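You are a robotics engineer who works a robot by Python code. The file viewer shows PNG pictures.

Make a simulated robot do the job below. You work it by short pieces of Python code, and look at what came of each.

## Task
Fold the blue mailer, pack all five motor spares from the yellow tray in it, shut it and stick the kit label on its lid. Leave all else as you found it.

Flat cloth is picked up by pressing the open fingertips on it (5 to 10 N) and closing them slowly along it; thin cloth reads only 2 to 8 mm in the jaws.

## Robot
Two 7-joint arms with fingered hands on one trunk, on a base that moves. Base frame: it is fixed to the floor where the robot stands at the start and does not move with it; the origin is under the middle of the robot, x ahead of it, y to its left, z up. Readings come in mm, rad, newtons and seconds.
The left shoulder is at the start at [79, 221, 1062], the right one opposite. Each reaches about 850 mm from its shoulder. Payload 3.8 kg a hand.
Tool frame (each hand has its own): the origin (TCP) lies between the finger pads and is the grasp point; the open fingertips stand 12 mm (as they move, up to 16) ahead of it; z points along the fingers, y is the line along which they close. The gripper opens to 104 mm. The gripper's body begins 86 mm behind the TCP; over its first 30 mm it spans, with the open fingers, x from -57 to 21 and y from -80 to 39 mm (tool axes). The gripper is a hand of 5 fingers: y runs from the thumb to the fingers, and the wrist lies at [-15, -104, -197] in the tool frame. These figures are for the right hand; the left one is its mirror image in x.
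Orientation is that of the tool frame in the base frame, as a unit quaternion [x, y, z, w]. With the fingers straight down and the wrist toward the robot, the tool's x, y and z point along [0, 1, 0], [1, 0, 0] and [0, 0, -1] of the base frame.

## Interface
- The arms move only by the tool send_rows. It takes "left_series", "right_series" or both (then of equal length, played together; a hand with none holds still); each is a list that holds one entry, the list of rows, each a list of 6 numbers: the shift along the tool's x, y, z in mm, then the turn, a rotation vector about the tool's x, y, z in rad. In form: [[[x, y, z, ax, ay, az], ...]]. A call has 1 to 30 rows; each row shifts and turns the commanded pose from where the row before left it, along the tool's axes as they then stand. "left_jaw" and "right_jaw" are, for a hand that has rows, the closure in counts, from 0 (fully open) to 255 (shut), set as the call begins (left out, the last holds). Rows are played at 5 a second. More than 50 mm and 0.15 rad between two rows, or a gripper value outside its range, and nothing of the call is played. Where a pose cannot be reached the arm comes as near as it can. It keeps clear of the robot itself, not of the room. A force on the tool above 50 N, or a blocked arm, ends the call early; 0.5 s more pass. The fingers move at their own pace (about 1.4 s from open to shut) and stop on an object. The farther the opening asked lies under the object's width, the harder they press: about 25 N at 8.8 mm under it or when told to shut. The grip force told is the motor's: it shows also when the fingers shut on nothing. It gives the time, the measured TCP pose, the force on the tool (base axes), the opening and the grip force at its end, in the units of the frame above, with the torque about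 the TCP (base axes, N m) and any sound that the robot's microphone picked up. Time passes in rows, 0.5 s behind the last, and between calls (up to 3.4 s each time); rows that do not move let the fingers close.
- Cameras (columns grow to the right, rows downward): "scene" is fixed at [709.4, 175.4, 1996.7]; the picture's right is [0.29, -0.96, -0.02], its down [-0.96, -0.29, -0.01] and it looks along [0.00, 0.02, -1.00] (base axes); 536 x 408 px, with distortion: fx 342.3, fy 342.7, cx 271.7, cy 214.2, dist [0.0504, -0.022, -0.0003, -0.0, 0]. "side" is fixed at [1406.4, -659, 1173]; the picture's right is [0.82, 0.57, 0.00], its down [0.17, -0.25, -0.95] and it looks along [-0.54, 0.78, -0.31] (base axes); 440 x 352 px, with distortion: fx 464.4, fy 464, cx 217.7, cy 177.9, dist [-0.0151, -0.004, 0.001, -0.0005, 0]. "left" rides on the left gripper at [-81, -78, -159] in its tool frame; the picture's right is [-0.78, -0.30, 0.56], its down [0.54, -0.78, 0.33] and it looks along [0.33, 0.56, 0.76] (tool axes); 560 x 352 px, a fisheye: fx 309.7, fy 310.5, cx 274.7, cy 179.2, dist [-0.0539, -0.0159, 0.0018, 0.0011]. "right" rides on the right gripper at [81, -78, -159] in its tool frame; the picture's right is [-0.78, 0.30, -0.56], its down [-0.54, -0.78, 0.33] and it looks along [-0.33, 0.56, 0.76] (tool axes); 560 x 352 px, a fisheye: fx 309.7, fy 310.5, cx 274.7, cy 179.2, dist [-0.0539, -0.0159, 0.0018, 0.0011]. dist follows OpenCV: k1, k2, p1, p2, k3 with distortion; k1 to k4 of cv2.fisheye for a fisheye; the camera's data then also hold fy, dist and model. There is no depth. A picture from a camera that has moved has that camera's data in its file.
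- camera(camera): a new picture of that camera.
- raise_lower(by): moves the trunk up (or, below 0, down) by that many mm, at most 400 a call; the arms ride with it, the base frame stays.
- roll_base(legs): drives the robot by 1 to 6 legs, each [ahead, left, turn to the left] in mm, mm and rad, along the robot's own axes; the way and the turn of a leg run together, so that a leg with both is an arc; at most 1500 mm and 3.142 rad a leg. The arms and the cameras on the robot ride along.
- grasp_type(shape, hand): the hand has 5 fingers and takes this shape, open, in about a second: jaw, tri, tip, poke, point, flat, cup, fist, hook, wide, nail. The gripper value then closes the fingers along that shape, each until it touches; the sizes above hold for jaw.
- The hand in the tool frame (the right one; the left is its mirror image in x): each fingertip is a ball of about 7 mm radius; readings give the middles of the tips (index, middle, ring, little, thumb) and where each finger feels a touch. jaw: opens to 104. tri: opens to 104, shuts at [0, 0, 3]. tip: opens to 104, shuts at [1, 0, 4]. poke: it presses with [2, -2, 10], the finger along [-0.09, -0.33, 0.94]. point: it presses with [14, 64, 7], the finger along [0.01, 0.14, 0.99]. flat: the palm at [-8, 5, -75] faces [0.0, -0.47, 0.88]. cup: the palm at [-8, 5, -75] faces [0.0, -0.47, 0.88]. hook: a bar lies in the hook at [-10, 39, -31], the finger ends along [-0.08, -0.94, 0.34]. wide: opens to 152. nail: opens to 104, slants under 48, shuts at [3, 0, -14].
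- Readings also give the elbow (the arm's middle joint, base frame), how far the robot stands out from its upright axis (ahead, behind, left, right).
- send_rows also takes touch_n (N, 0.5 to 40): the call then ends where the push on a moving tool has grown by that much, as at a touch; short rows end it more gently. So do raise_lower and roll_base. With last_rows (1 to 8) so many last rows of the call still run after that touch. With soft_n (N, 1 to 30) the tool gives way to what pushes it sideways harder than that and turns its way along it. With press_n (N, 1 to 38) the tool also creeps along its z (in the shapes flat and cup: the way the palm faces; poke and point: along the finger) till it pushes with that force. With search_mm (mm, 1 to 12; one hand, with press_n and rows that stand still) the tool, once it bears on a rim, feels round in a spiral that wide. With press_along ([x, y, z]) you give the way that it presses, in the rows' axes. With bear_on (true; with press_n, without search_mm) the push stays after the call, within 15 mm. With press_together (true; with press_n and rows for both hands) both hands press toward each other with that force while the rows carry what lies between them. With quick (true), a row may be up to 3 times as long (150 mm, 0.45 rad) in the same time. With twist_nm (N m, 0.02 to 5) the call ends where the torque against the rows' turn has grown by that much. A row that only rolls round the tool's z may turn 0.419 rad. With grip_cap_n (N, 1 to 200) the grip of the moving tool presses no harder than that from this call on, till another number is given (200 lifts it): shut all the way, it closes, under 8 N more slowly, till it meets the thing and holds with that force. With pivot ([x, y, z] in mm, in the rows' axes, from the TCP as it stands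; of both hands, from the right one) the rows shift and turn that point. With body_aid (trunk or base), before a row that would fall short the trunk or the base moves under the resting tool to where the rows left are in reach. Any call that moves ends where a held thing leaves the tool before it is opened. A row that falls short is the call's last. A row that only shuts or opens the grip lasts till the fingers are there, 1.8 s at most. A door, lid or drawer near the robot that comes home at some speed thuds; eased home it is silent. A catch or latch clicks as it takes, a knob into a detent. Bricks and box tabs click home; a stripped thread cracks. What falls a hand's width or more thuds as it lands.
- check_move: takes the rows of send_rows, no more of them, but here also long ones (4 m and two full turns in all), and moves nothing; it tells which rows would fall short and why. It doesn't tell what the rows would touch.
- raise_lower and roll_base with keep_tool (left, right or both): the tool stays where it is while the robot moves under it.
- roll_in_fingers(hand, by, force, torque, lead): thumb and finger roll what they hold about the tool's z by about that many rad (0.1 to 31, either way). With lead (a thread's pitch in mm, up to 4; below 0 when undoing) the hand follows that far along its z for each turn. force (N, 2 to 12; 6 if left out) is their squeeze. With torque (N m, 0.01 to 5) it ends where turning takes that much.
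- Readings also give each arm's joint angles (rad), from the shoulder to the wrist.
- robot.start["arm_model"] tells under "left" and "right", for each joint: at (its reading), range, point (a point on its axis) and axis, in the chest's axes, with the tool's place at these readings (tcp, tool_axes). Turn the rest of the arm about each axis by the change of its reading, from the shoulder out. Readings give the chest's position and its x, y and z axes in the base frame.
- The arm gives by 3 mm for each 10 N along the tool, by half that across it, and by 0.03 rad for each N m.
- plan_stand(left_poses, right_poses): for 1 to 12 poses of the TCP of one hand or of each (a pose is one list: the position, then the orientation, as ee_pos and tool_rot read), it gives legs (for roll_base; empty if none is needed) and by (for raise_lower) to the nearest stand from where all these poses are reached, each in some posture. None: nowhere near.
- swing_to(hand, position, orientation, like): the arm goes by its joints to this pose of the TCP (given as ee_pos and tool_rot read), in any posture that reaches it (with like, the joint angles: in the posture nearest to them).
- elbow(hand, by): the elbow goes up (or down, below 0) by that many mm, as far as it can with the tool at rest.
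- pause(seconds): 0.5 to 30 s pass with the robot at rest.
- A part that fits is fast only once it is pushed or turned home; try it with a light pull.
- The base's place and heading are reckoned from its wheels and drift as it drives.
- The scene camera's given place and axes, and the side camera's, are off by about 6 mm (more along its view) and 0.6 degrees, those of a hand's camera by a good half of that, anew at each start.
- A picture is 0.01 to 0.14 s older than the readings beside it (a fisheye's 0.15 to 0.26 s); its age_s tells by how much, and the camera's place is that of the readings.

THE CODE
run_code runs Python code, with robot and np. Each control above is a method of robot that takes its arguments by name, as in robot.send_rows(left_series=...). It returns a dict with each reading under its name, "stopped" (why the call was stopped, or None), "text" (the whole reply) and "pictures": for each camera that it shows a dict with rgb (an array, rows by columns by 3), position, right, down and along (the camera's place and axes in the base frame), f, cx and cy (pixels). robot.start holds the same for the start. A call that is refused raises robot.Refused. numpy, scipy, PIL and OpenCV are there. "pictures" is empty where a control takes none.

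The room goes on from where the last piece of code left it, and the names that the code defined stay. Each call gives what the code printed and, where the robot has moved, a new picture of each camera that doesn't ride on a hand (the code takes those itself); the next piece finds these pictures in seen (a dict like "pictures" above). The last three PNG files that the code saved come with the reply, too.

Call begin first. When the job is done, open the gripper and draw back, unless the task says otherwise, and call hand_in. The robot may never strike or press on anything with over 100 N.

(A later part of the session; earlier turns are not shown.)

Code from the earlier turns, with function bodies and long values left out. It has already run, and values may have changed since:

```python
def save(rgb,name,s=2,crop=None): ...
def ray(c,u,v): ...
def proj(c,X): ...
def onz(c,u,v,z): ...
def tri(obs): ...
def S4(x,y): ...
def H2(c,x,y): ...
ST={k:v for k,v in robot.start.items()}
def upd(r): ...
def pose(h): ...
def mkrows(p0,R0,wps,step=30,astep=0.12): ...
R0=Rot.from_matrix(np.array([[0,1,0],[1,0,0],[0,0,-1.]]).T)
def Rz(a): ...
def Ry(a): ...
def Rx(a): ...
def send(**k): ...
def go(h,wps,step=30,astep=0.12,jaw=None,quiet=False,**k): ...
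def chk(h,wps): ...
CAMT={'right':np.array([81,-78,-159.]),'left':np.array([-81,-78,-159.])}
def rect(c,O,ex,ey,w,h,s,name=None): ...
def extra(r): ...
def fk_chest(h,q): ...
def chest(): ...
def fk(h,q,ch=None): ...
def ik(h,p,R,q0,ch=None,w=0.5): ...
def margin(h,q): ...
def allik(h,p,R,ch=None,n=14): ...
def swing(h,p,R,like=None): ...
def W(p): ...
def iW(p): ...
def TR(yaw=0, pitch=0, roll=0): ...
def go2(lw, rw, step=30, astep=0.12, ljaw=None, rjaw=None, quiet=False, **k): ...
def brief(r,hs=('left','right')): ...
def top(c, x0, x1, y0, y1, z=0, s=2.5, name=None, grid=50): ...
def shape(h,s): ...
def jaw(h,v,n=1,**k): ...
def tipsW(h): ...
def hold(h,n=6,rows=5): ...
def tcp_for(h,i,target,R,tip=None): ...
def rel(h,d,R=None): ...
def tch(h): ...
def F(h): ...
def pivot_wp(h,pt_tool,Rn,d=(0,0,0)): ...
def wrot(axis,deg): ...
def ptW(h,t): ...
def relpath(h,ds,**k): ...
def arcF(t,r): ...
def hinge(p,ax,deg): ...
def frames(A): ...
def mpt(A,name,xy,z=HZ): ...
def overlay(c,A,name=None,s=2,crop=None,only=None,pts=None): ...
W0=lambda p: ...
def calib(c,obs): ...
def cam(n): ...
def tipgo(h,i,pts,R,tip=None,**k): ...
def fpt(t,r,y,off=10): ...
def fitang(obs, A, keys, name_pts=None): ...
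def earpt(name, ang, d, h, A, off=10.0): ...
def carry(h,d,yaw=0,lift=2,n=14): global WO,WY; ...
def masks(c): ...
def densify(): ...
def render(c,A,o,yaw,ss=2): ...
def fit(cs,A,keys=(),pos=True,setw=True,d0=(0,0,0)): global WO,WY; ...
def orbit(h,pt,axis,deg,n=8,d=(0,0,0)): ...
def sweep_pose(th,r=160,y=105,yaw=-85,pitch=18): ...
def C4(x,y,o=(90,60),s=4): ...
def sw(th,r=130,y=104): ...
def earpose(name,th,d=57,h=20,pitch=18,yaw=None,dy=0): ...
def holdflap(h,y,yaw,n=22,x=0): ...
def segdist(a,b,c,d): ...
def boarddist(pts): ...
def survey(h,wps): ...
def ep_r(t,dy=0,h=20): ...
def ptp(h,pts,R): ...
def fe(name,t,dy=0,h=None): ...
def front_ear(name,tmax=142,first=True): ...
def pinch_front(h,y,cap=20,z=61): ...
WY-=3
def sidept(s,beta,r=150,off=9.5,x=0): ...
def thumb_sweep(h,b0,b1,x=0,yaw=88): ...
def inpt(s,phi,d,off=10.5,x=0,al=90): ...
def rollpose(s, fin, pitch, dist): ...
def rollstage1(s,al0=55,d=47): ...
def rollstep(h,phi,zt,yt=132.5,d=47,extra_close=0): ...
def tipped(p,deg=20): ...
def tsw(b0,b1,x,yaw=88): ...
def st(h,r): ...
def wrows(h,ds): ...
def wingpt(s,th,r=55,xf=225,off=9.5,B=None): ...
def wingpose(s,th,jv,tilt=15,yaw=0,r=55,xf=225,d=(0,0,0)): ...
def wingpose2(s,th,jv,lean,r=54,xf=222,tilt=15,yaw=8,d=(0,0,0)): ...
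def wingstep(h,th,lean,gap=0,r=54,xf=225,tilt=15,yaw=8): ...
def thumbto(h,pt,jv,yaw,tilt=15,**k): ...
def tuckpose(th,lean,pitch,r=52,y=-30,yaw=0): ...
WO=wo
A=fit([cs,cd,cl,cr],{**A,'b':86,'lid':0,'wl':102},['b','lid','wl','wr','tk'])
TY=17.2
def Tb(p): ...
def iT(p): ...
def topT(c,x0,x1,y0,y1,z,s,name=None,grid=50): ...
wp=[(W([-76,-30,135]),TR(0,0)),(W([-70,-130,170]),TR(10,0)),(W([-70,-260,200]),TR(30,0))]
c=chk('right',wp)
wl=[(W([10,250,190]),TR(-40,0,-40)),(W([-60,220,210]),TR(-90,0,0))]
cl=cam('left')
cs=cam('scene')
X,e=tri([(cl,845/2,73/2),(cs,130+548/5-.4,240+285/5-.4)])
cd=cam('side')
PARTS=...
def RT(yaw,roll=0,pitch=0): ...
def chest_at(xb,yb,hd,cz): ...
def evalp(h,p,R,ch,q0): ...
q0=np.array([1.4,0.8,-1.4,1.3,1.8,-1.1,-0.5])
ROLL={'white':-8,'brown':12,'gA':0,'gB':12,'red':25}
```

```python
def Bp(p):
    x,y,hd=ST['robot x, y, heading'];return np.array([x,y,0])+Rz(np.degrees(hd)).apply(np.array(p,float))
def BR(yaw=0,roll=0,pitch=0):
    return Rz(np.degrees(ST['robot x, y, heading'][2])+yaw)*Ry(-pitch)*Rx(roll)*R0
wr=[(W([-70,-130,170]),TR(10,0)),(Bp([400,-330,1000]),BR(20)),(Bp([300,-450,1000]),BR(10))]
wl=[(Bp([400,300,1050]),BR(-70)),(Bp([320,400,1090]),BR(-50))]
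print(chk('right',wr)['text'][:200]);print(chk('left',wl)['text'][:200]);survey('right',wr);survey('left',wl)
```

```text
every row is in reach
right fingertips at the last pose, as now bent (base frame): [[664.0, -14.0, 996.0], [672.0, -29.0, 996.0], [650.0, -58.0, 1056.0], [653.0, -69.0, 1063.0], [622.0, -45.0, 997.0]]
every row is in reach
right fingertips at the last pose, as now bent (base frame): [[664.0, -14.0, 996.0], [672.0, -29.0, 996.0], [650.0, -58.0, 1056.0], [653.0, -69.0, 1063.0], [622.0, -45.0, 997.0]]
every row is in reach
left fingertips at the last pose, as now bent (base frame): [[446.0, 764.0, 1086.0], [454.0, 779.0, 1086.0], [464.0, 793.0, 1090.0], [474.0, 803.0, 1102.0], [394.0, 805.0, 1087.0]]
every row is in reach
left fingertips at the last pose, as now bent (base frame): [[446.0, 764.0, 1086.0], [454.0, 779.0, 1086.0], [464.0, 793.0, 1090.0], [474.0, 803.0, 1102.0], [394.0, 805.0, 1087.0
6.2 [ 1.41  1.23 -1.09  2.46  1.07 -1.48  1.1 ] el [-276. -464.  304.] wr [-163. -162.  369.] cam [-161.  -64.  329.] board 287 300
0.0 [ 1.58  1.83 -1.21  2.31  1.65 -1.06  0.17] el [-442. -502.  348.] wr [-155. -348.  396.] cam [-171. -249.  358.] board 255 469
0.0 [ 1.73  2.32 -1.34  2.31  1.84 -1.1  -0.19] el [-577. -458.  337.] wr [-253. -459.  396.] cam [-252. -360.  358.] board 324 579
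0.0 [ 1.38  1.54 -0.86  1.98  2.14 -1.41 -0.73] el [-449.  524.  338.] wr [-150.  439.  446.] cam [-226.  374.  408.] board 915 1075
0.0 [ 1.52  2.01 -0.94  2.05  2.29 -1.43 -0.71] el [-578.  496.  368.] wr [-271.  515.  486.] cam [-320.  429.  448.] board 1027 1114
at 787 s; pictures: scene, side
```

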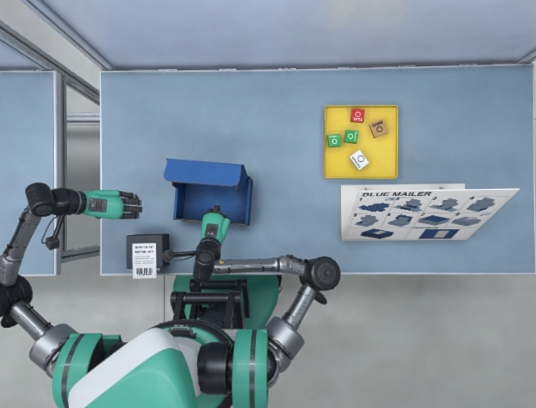

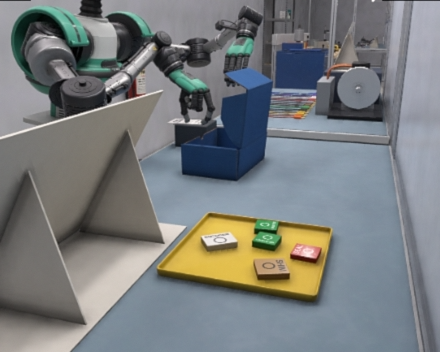

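```python
r=go('right',wr,step=30,astep=0.1);r=go('left',wl,step=30,astep=0.1)
print(ST['stands out'],iT(pose('right')[0]).round(),iT(pose('left')[0]).round(),iT(ST['left_elbow']).round(),iT(ST['right_elbow']).round())
r=upd(robot.roll_base(legs=[[-4,-470,0]]));print(r['stopped'],ST['robot x, y, heading'],extra(r))
```

```text
t=790.5 stop=None
 right W=[-155.1 -418.4  197.7] F=[0.3 0.4 0.5] w=37.8 g=0.2
t=792.9 stop=None
 left W=[-206.8  431.3  288.9] F=[0.6 0.2 0.3] w=50.9 g=0.1
[393.0, 368.0, 553.0, 531.0] [ 606. -223. 1000.] [ 636.  628. 1090.] [ 265.  722. 1189.] [ 181. -205. 1215.]
None [362.8, -137.6, 0.299] []
at 796 s; pictures: scene, side
```

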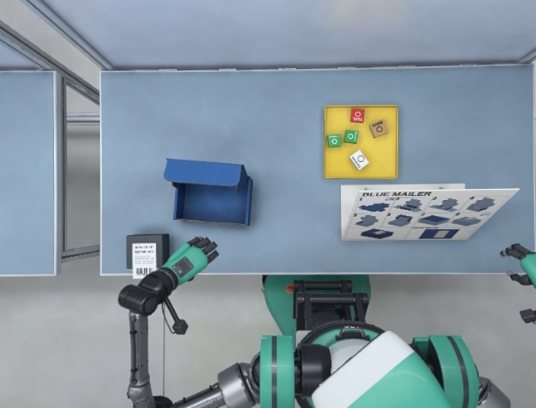

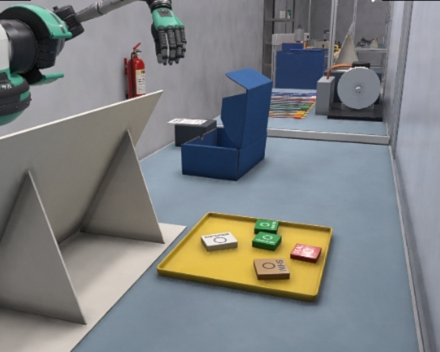

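```python
r=upd(robot.roll_base(legs=[[0,0,-0.349]]));print(r['stopped'],ST['robot x, y, heading'],iT(list(ST['robot x, y, heading'][:2])+[0]).round(),extra(r))
shape('left','tri');jaw('left',100,3,grip_cap_n=12)
print(iT(pose('left')[0]).round(),ST['chest position'])
wl=[(Tb([780,-60,1080]),RT(-60)),(Tb([930,-190,960]),RT(-45))]
print(chk('left',wl)['text'][:200]);survey('left',wl)
for k,((x,y),yw,w) in PARTS.items():
    print(k,'every row' in chk('left',wl+[(Tb([x,y,z]),RT(yw,ROLL[k])) for z in(870,812)])['text'][:50])
```

```text
None [361.3, -141.9, -0.049] [ 303. -242.    0.] []
[ 741.   21. 1091.] [376.8, -143.0, 1138.3]
every row is in reach
left fingertips at the last pose, as now bent (base frame): [[975.0, 68.0, 954.0], [984.0, 83.0, 955.0], [951.0, 119.0, 1015.0], [955.0, 130.0, 1021.0], [910.0, 112.0, 956.0]]
every row is in reach
left fingertips at the last pose, as now bent (base frame): [[975.0, 68.0, 954.0], [984.0, 83.0, 955.0], [951.0, 119.0, 1015.0], [955.0, 130.0, 1021.0], [910.0, 112.0, 956.0]]
0.0 [ 1.33  1.8  -0.76  2.12  2.06 -1.25 -0.29] el [-309.   22.  370.] wr [ -47. -146.  476.] cam [-110. -223.  438.] board 370 586
0.0 [ 1.34  1.12 -1.03  1.76  1.35 -1.15  0.15] el [-145.  -59.  289.] wr [  92. -277.  356.] cam [  51. -368.  318.] board 189 421
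every row is in reach
left fingertips at the last pose, as now bent (base frame): [[1012.0, -61.0, 807.0], [1024.0, -49.0, 805.0], [1002.0, -2.0, 862.0], [1009.0, 9.0, 867.0], [956.0, -7.0, 807.0]]
white True
every row is in reach
left fingertips at the last pose, as now bent (base frame): [[1124.0, -98.0, 805.0], [1138.0, -89.0, 808.0], [1114.0, -51.0, 870.0], [1122.0, -44.0, 879.0], [1084.0, -31.0, 807.0]]
brown True
every row is in reach
left fingertips at the last pose, as now bent (base frame): [[1065.0, 75.0, 806.0], [1060.0, 92.0, 806.0], [1012.0, 91.0, 866.0], [1006.0, 102.0, 873.0], [989.0, 56.0, 807.0]]
gA True
every row is in reach
left fingertips at the last pose, as now bent (base frame): [[1057.0, -20.0, 805.0], [1073.0, -18.0, 808.0], [1069.0, 27.0, 870.0], [1079.0, 30.0, 879.0], [1051.0, 58.0, 807.0]]
gB True
left hand would fall short: row 8 (row 8: the arm is stretched; short by 38.0 mm and 0.0 rad; the last pose is in reach with the trunk moved by -100.0 mm; with body_aid the robot looks for a place from which the rows are in reach)
left fingertips at the last pose, as now bent (base frame): [[1134.0, -21.0, 803.0], [1149.0, -19.0, 810.0], [1129.0, 24.0, 871.0], [1137.0, 26.0, 882.0], [1124.0, 57.0, 807.0]]
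red False
at 801 s; pictures: scene, side
```

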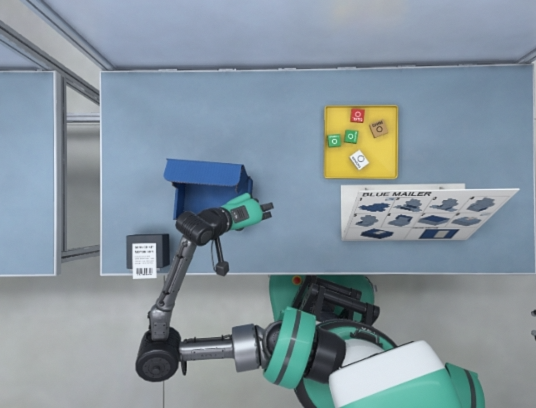

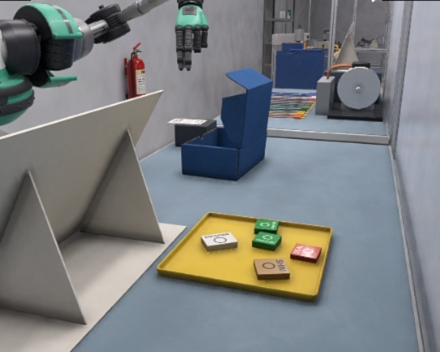

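```python
r=go('left',wl[:1],step=30,astep=0.1,quiet=True)
r=go('left',[(Tb([950,-170,1010]),RT(-45))],step=30,astep=0.1,quiet=True)
r=upd(robot.raise_lower(by=-55));print(r['stopped'],ST['chest position'],iT(pose('left')[0]).round(),iT(pose('right')[0]).round())
r=go('left',[(Tb([960,-200,910]),RT(-40))],step=30,astep=0.1)
cl=cam('left');cs=cam('scene');save(cl['rgb'],'c.png',2);topT(cl,840,1140,-470,-170,817,3,'a.png')
print(iT(cl['position']).round())
```

```text
None [397.9, -143.4, 1078.1] [ 949. -170.  957.] [ 430. -771.  945.]
t=806.4 stop=None
 left W=[ 194.1 -361.9  103.9] F=[0.4 0.2 0.4] w=65.2 g=0.0
[ 849. -210. 1063.]
at 806 s; pictures: scene, side, c.png, a.png
```

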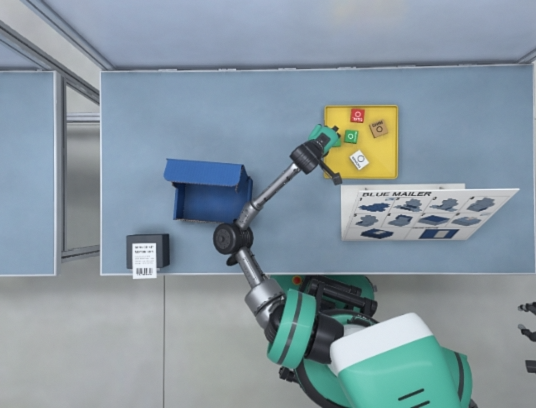

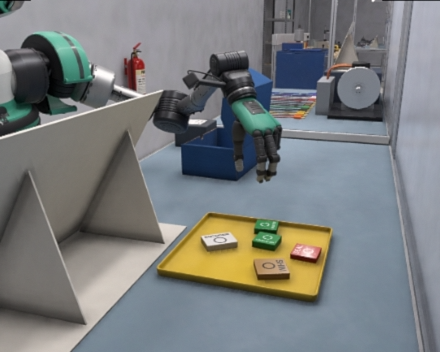

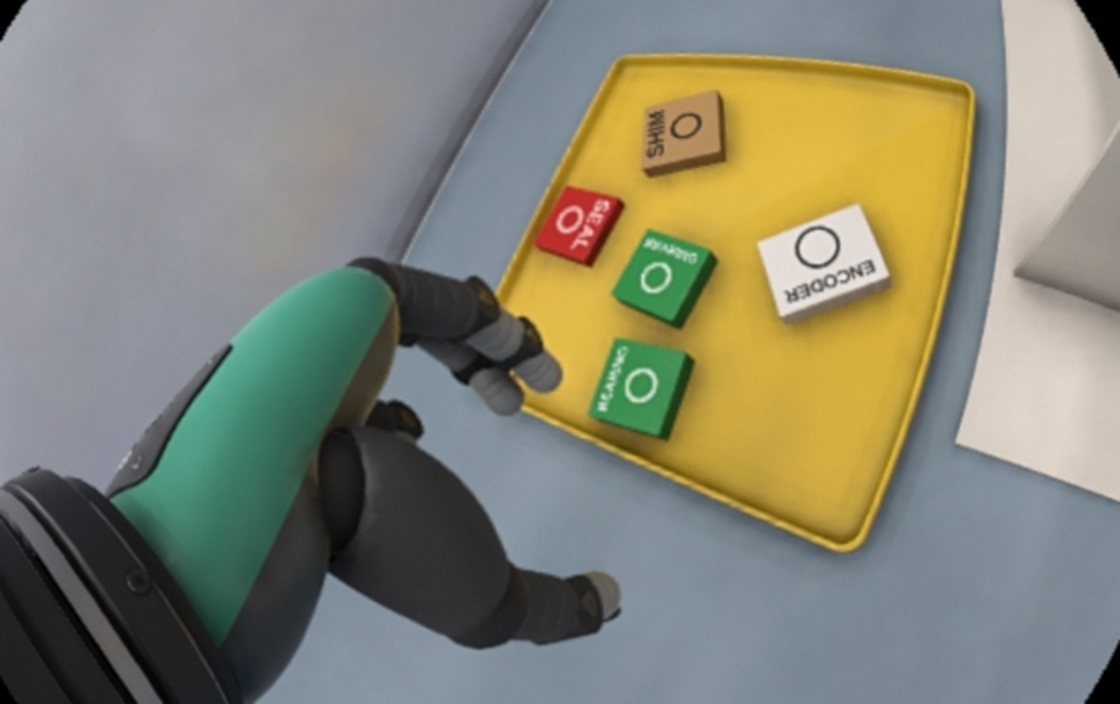

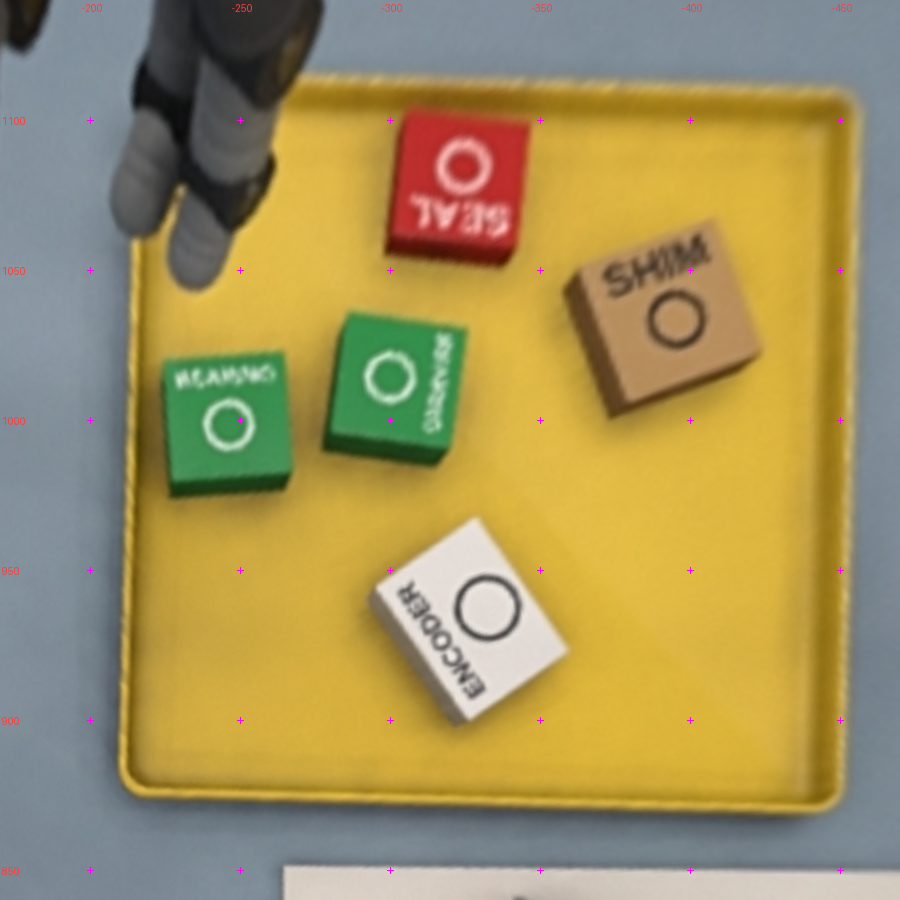

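```python
cl0=cl
PARTS={'white':((934,-327),-55.4,40.5),'brown':((1037,-393),-71,48),'gA':((1001,-245.5),3,40.5),'gB':((1013,-303),-96.5,40.5),'red':((1081,-323.5),-96,42)}
import io,contextlib
def ok(h,wps):
    with contextlib.redirect_stdout(io.StringIO()): r=chk(h,wps)
    return r['text'].startswith('every row')
for k,((x,y),yw,w) in PARTS.items():
    print(k,[(rl,ok('left',[(Tb([x,y,z]),RT(yw,rl)) for z in(880,810)])) for rl in(0,6,12,18,24)])
ch=chest()
for rl in(0,-6,-12):
  for z in(812,850,890):
    q,e,b,c,J=evalp('left',Tb([934,-327,z]),RT(-55.4,rl),ch,ST['left_joint angles']);print(rl,z,round(e),round(b),round(c),iT(Tb([934,-327,z])+RT(-55.4,rl).apply(CAMT['left'])).round())
```

```text
white [(0, True), (6, True), (12, True), (18, True), (24, True)]
brown [(0, True), (6, True), (12, True), (18, True), (24, True)]
gA [(0, True), (6, True), (12, True), (18, True), (24, True)]
gB [(0, True), (6, True), (12, True), (18, True), (24, True)]
red [(0, False), (6, False), (12, False), (18, True), (24, True)]
0 812 0 102 62 [ 823. -309.  971.]
0 850 0 87 44 [ 823. -309. 1009.]
0 890 0 83 25 [ 823. -309. 1049.]
-6 812 0 120 71 [ 837. -299.  979.]
-6 850 0 106 53 [ 837. -299. 1017.]
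-6 890 0 101 34 [ 837. -299. 1057.]
-12 812 0 137 81 [ 852. -289.  984.]
-12 850 0 125 63 [ 852. -289. 1022.]
-12 890 0 118 47 [ 852. -289. 1062.]
at 806 s; pictures: scene, side
```

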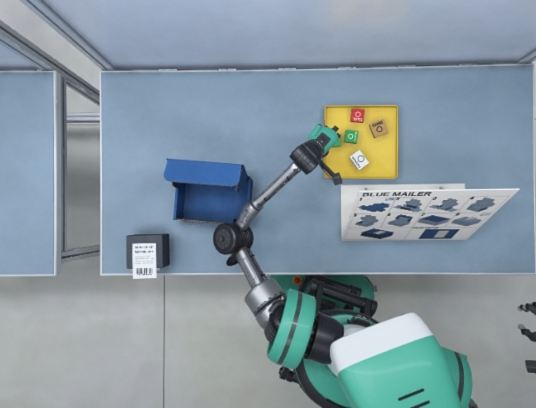

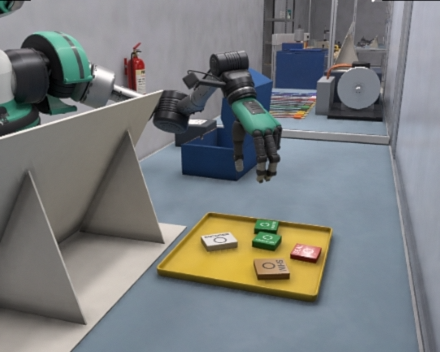

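```python
(x,y),yw,w=PARTS['white'];Rg=RT(yw,-3)
wp=[(Tb([995,-230,880]),RT(-45,-3)),(Tb([990,-310,855]),Rg),(Tb([955,-322,840]),Rg),(Tb([x,y,838]),Rg)]
print(ok('left',wp),[round(boarddist((p+R.apply(CAMT['left']))[None])) for p,R in wp])
r=go('left',wp,step=15,astep=0.08,jaw=112)
cl=cam('left');cs=cam('scene');cd=cam('side');save(cl['rgb'],'c.png',2);topT(cl,880,1060,-420,-240,815,5,'a.png',grid=20);save(cd['rgb'],'b.png',4,(120,60,340,290))
print([iT(pose('left')[0]+pose('left')[1].apply(t)).round().tolist() for t in ST['left_fingertips']])
```

```text
True [94, 95, 71, 54]
t=809.8 stop=None
 left W=[ 181.  -489.4   39. ] F=[-0.4 -0.4  0.1] w=57.0 g=0.1
[[949.0, -359.0, 837.0], [964.0, -350.0, 836.0], [954.0, -303.0, 894.0], [962.0, -296.0, 901.0], [915.0, -295.0, 837.0]]
at 810 s; pictures: scene, side, c.png, a.png, b.png
```

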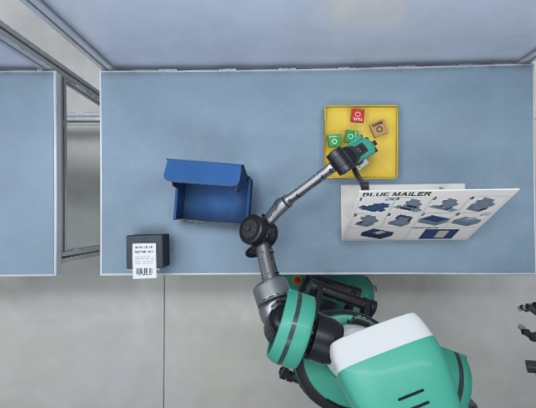

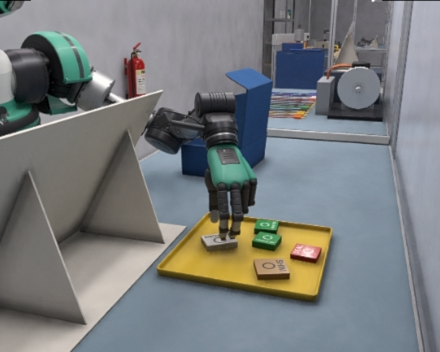

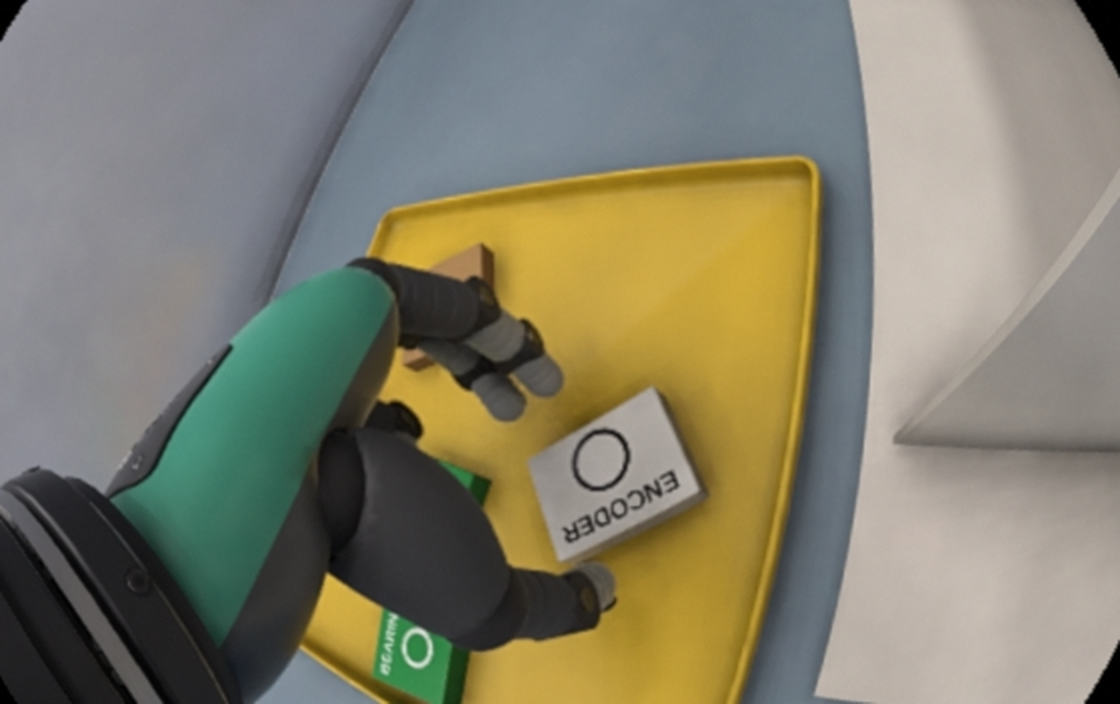

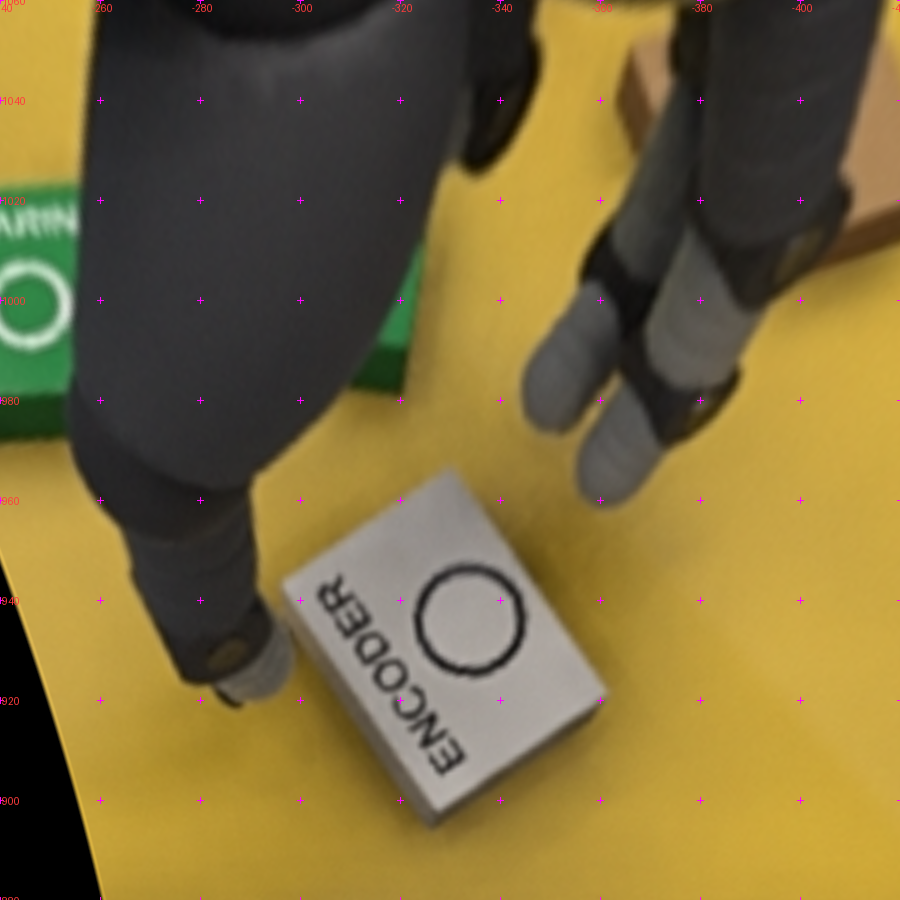

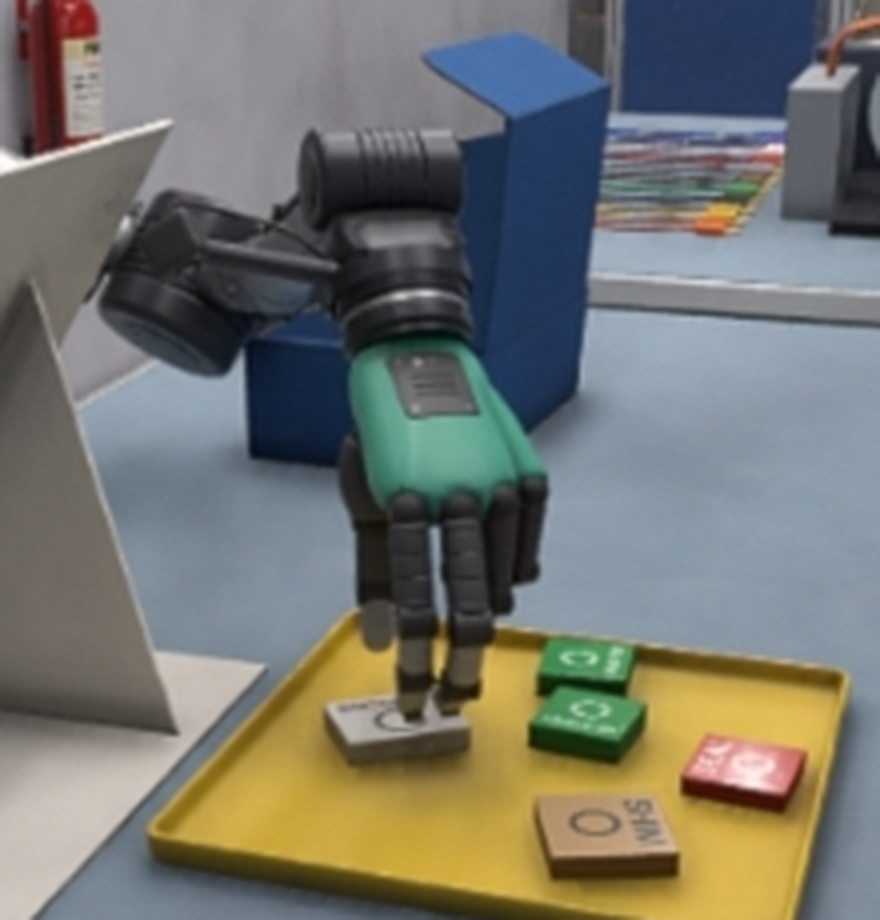

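```python
def tipsT(h):
    p,R=pose(h);return np.array([iT(p+R.apply(t)) for t in ST[h+'_fingertips']])
def pick(x,y,Rg,z0=826,cap=8):
    go('left',[(Tb([x,y,z0]),Rg)],step=10,quiet=True)
    r=go('left',[(Tb([x,y,810]),Rg)],step=2,touch_n=1.8,quiet=True)
    print('down',r['stopped'],tipsT('left')[[0,1,4]].round(1).tolist(),F('left'),tch('left'))
    return r
r=pick(931,-330,Rg)
cl=cam('left');save(cl['rgb'],'c.png',2)
```

```text
down stopped in row 7 (left hand): the force on the tool changed by as much as was asked; the commanded pose now lies on the row's line, as far along as the tool got [[944.7, -365.2, 812.4], [959.1, -356.1, 811.0], [910.7, -301.5, 812.8]] [0.4 0.1 1.6] ['left_touch: [-, [13.7, 35.8, 11.5], -, -, -]']
at 812 s; pictures: scene, side, c.png
```

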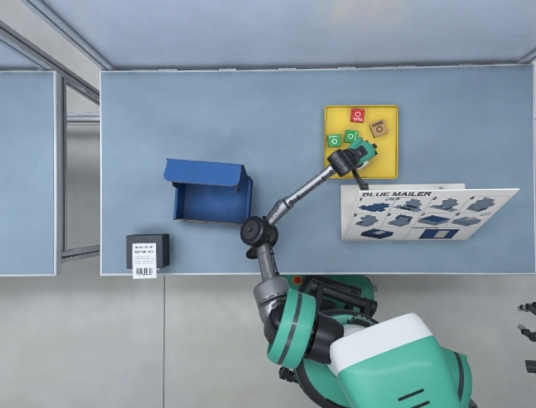

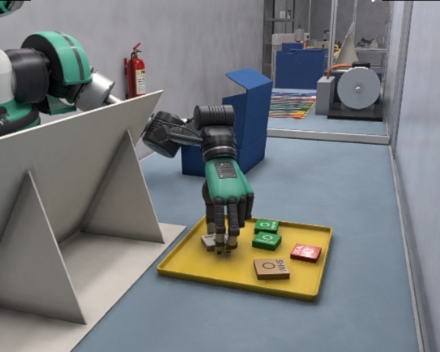

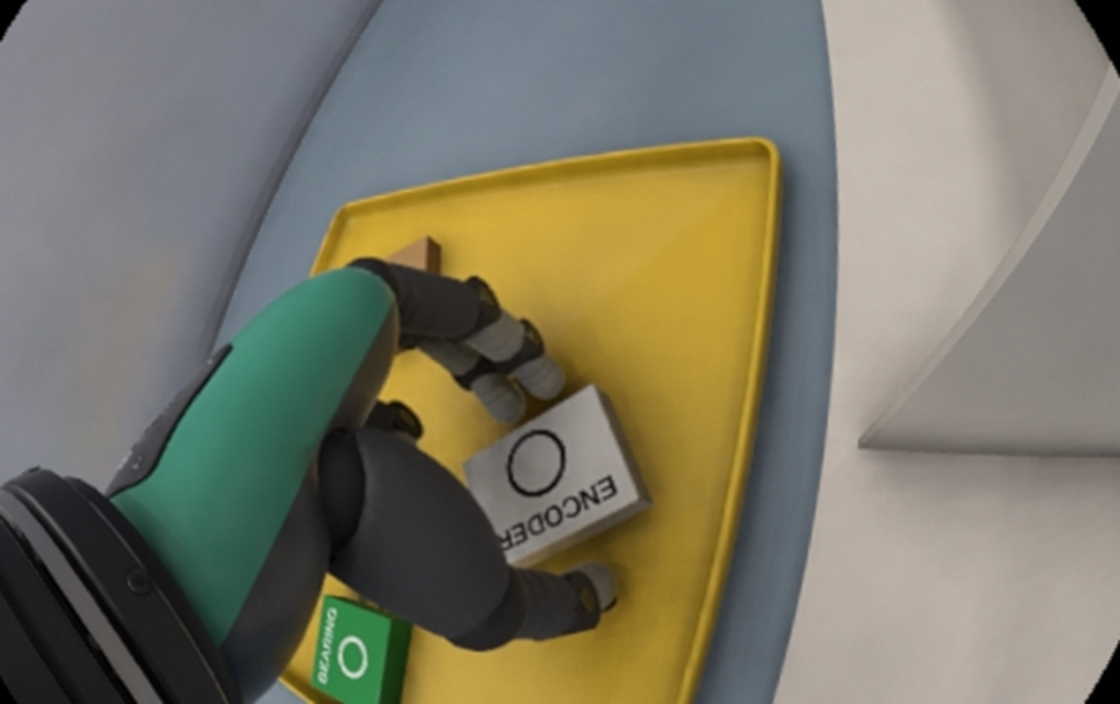

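```python
p,R=pose('left');print(iT(p))
Rg=RT(yw,1)
go('left',[(Tb([931,-330,815.6]),Rg)],step=3,astep=0.03,quiet=True)
r=jaw('left',255,5,grip_cap_n=8);brief(r,('left',));print(tipsT('left')[[0,1,4]].round(1).tolist())
r=go('left',[(Tb([931,-330,830]),Rg),(Tb([950,-322,842]),Rg),(Tb([985,-280,865]),Rg)],step=8)
cl=cam('left');save(cl['rgb'],'c.png',2)
```

```text
[ 931.37 -331.33  815.8 ]
t=815.6 stop=None
 left W=[ 176.3 -494.6   15.6] F=[ 0.3 -0.6 -0.1] w=37.2 g=8.5
   | left_mean force: [0.07, 0.02, 0.18]
   | left_touch: [[-6.9, 20.7, 4.2], [9.0, 19.7, 4.6], -, -, [-0.2, -22.1, 2.0]]
   | right_mean force: [-0.09, 0.06, 0.06]
[[937.0, -354.1, 812.9], [951.4, -344.9, 812.2], [914.4, -305.8, 813.6]]
t=818.7 stop=None
 left W=[ 225.2 -441.5   64.3] F=[-0.   0.4  0.1] w=37.1 g=8.2
   | left_touch: [[-8.3, 20.4, 3.7], [9.3, 19.7, 3.9], -, -, [0.0, -22.3, 3.3]]
at 819 s; pictures: scene, side, c.png
```

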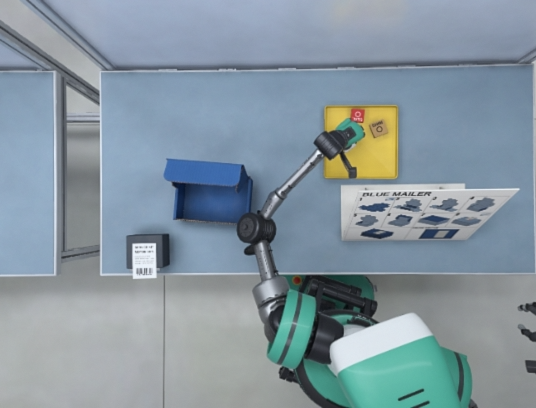

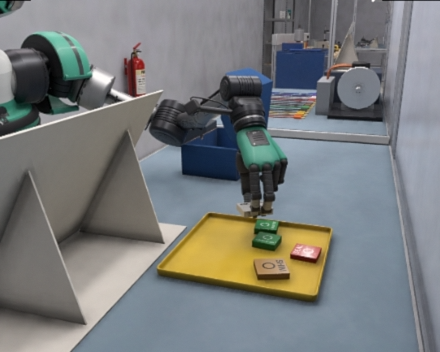

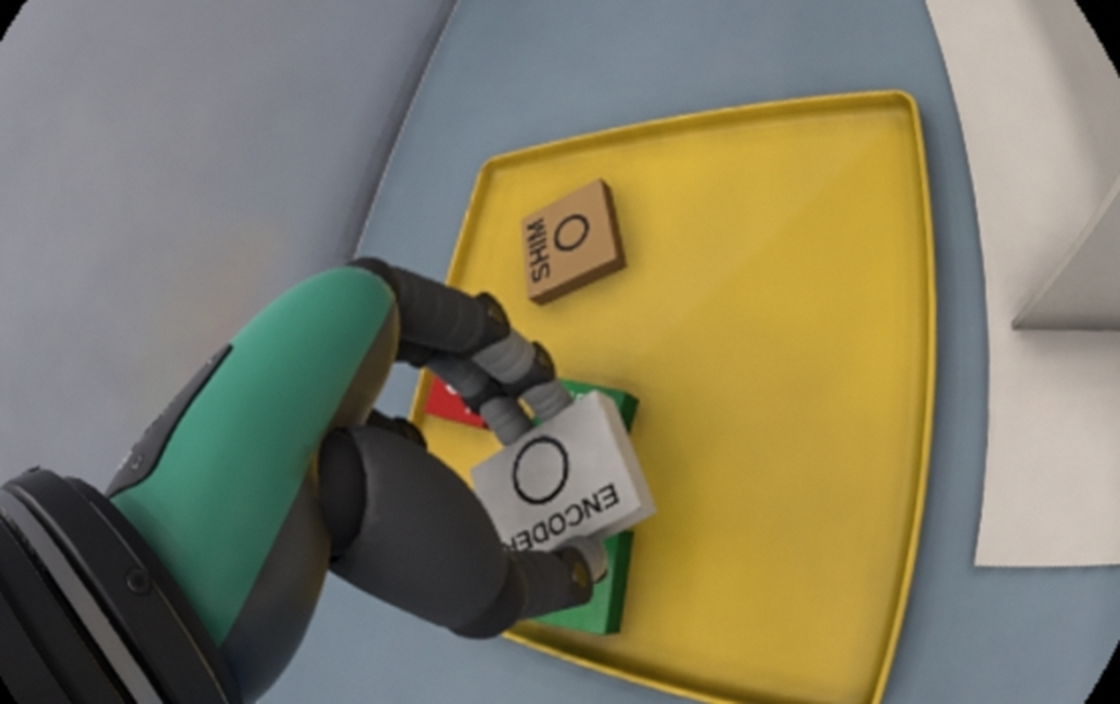

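```python
Rp=TR(0,0,1)
toBox=[(Tb([960,-170,905]),RT(-42)),(W([0,-230,115]),TR(-12)),(W([-55,-170,115]),Rp)]
inBox=[(W([-55,-10,112]),Rp),(W([-8,10,105]),Rp),(W([-3,28,14]),Rp)]
c=chk('left',toBox+inBox);print(c['text'][:300])
survey('left',toBox+inBox)
```

```text
left hand would fall short: row 5, 6, 7 (row 5: joint 4 at its end (1 is at the shoulder); short by 7.0 mm and 0.017 rad; another posture of the arm reaches the last pose; with body_aid the robot looks for a place from which the rows are in reach)
left fingertips at the last pose, as now bent (base frame): [[729.0, 433.0, 808.0], [727.0, 450.0, 808.0], [694.0, 458.0, 878.0], [691.0, 470.0, 883.0], [677.0, 430.0, 809.0]]
left hand would fall short: row 5, 6, 7 (row 5: joint 4 at its end (1 is at the shoulder); short by 7.0 mm and 0.017 rad; another posture of the arm reaches the last pose; with body_aid the robot looks for a place from which the rows are in reach)
left fingertips at the last pose, as now bent (base 
0.0 [ 1.02  0.94 -0.44  1.75  1.14 -1.41  0.06] el [-127.  -87.  159.] wr [ 116. -258.  301.] cam [  80. -351.  263.] board 196 371
15.2 [ 0.25  0.68  0.57  2.46  0.92 -1.96  0.28] el [-251.  -89.   52.] wr [ -82. -187.  317.] cam [ -93. -293.  274.] board 285 395
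45.5 [-0.02  0.73  0.96  2.46  1.07 -1.96  0.32] el [-307.  -57.   69.] wr [-115. -127.  327.] cam [-133. -254.  273.] board 354 450
0.0 [-0.11  0.59  1.33  2.24  1.07 -1.89 -0.18] el [-350.  -75.   52.] wr [-159.    2.  310.] cam [-133.  -94.  270.] board 454 454
0.0 [-0.08  0.69  1.21  2.08  1.02 -1.79 -0.18] el [-329.  -58.   67.] wr [-112.   22.  303.] cam [-86. -74. 263.] board 459 459
0.0 [-0.14  0.53  1.13  2.    0.93 -1.58 -0.34] el [-358.  -89.   41.] wr [-107.   40.  212.] cam [-81. -56. 172.] board 445 446
at 819 s; pictures: scene, side
```

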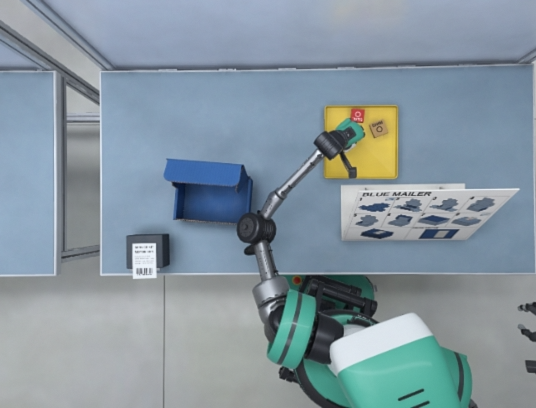

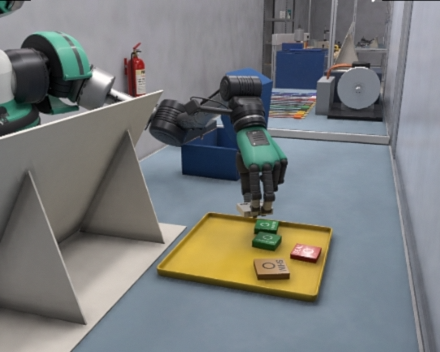

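```python
toBox=[(Tb([950,-200,900]),RT(-55)),(W([50,-310,112]),TR(-60)),(W([-75,-220,115]),TR(-72))]
cross=[(W([-78,-30,115]),TR(-62)),(W([-60,10,112]),Rp)]
inBox=[(W([-8,15,105]),Rp),(W([-3,28,14]),Rp)]
c=chk('left',toBox+cross+inBox);print(c['text'][:100])
print([round(boarddist((p+R.apply(CAMT['left']))[None])) for p,R in toBox])
if c['text'].startswith('every'):
    for w_ in toBox:
        r=go('left',[w_],step=22,astep=0.1,quiet=True);print(r['stopped'],iW(ST['left_elbow']).round(),ST['left_joint angles'],ST['left_width'])
    cl=cam('left');overlay(cl,A,'c.png',s=2)
```

```text
every row is in reach
left fingertips at the last pose, as now bent (base frame): [[729.0, 433.0, 808.0], [727.0, 449.0, 808.0], [694.0, 458.0, 877.0], [691.0, 469.0, 883.0], [677.0, 430.0, 809.0]]
every row is in reach
left fingertips at the last pose, as now bent (base frame): [[729.0, 433.0, 80
[86, 182, 335]
None [-115. -101.  152.] [1.054, 0.878, -0.464, 1.696, 1.227, -1.412, -0.147] 37.1
None [-224.   -3.  214.] [0.262, 1.365, 0.199, 2.161, 1.665, -1.241, -0.225] 37.1
None [-331.  -32.  104.] [-0.215, 0.838, 0.981, 2.391, 1.77, -1.78, -0.579] 37.1
at 824 s; pictures: scene, side, c.png
```

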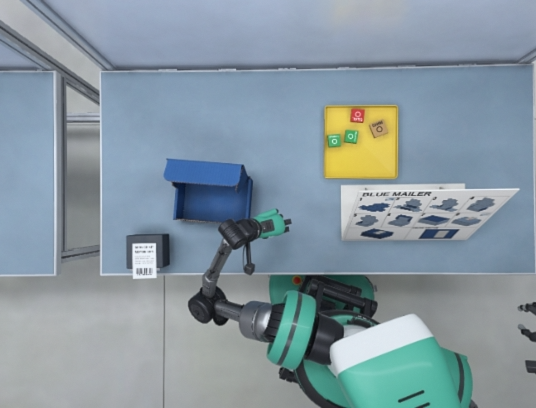

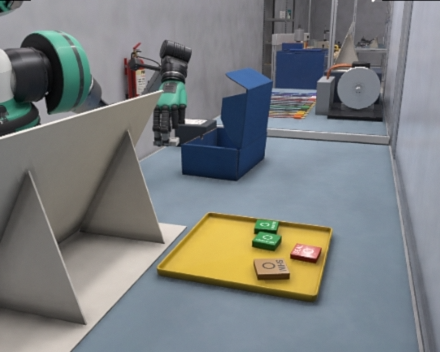

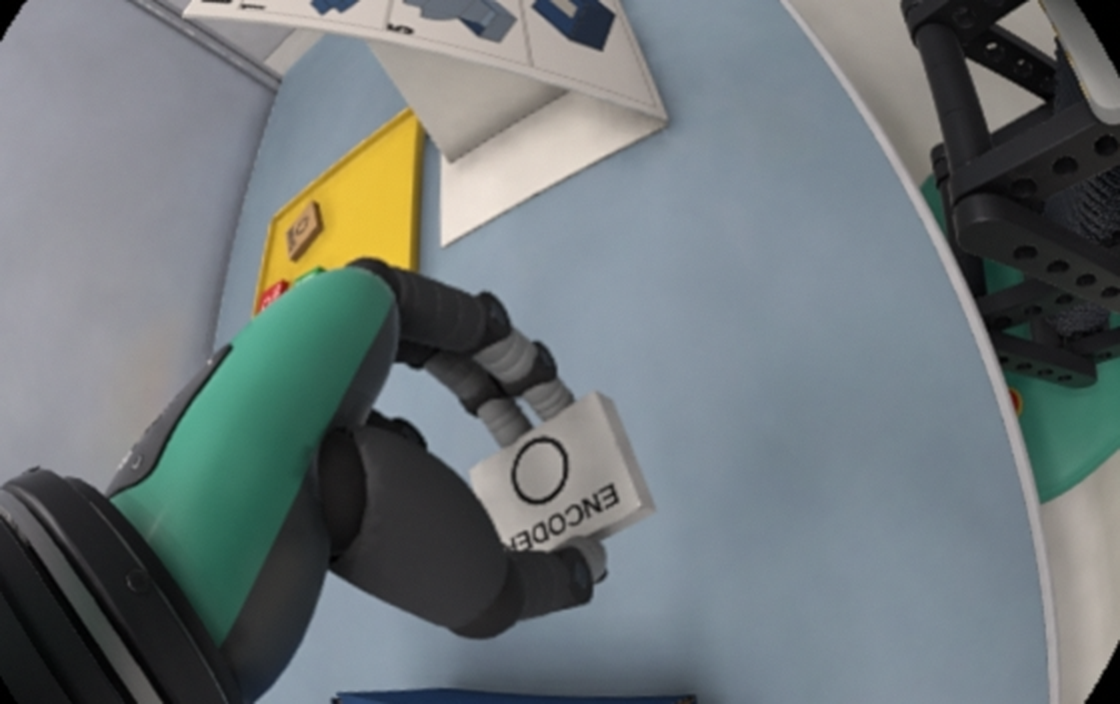

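```python
r=upd(robot.elbow(hand='left',by=190));print(r['stopped'],iW(ST['left_elbow']).round(),ST['left_joint angles'])
print(ok('left',cross+inBox))
for w_ in cross:
    r=go('left',[w_],step=20,astep=0.1,quiet=True);print(r['stopped'],iW(ST['left_elbow']).round(),ST['left_joint angles'],ST['left_width'])
cl=cam('left');overlay(cl,A,'c.png',s=2)
```

```text
None [-385.   15.  241.] [-1.133, 1.011, 1.587, 2.391, 2.066, -1.299, -0.754]
True
None [-409.   -4.  185.] [-0.827, 0.859, 1.513, 1.918, 1.972, -1.709, -1.052] 37.4
None [-454.  -31.  161.] [-0.822, 0.663, 1.569, 2.196, 1.438, -1.412, -0.075] 37.3
at 831 s; pictures: scene, side, c.png
```

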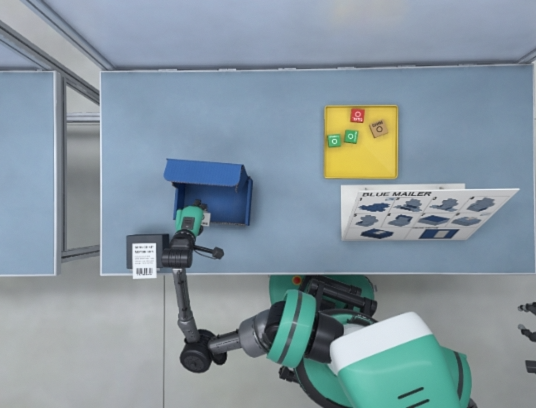

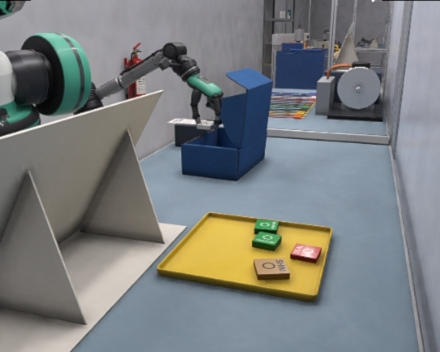

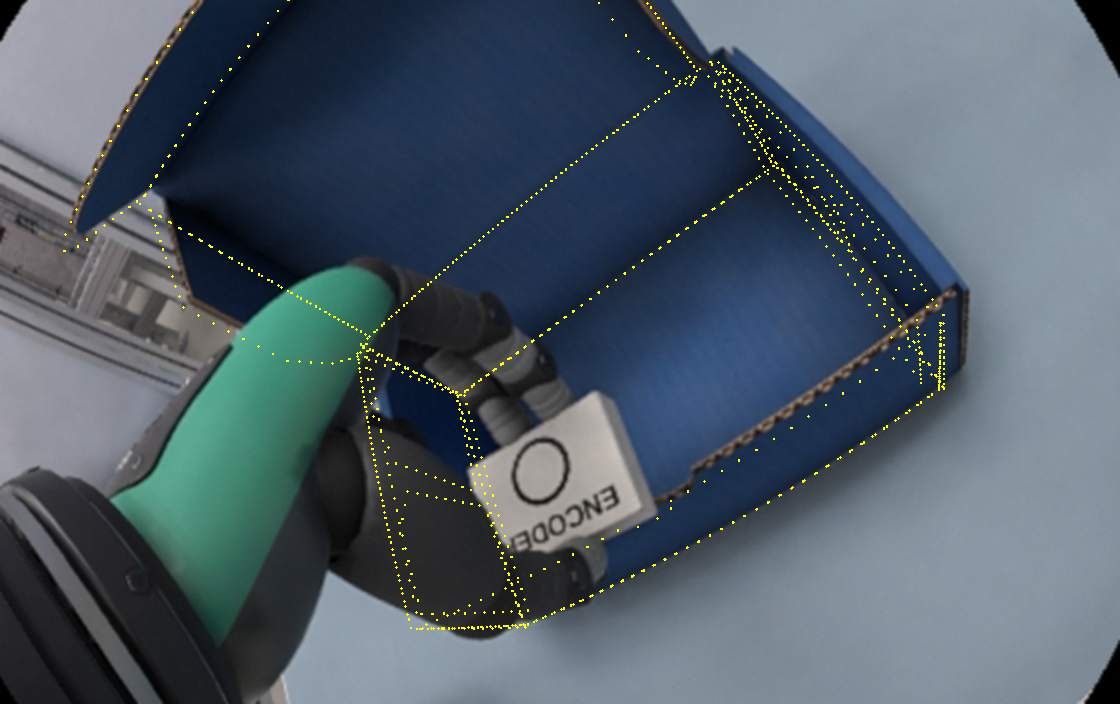

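```python
WO_true,WY_true=WO.copy(),WY
A=fit([cl],A,[],d0=(0,-12,0));print(WO-WO_true,WY-WY_true)
overlay(cl,A,'a.png',s=2)
Rp=TR(0,0,1)
r=go('left',[(W([-8,22,105]),Rp),(W([-2,28,60]),Rp),(W([-2,30,24]),Rp)],step=10,touch_n=3)
print(iW(ST['left_elbow']).round())
r=go('left',[(W([-2,30,10]),Rp)],step=2,touch_n=1.8)
print(tipsW('left')[[0,1,4]].round(1).tolist())
cl=cam('left');overlay(cl,A,'c.png',s=2)
```

```text
fit [  1.4 -10.3   0.9] {} 462
[ 3.5  -9.83  0.  ] 0.9171706857054112
t=836.7 stop=None
 left W=[-3.8 27.1 23.5] F=[-0.1  0.4 -0.1] w=37.2 g=8.0
   | left_touch: [[-8.9, 18.7, 3.7], [8.9, 19.9, 4.8], -, -, [-1.4, -22.3, 3.4]]
[-429.    1.  161.]
t=838.7 stop=stopped in row 7 (left hand): the force on the tool changed by as much as was asked; the commanded pose now lies on the row's line, as far along as the tool got
 left W=[-2.6 30.8 14.6] F=[-0.6 -0.2  0.5] w=36.7 g=8.1
   | left_touch: [[-8.9, 19.3, 3.4], [8.9, 19.3, 2.9], -, -, [0.1, -22.3, 2.4]]
   | stopped in row 7 (left hand): the force on the tool changed by as much as was asked; the commanded pose now lies on the row's line, as far along as the tool got
[[21.6, 22.1, 11.0], [21.9, 40.2, 9.8], [-31.2, 31.1, 12.2]]
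at 839 s; pictures: scene, side, a.png, c.png
```

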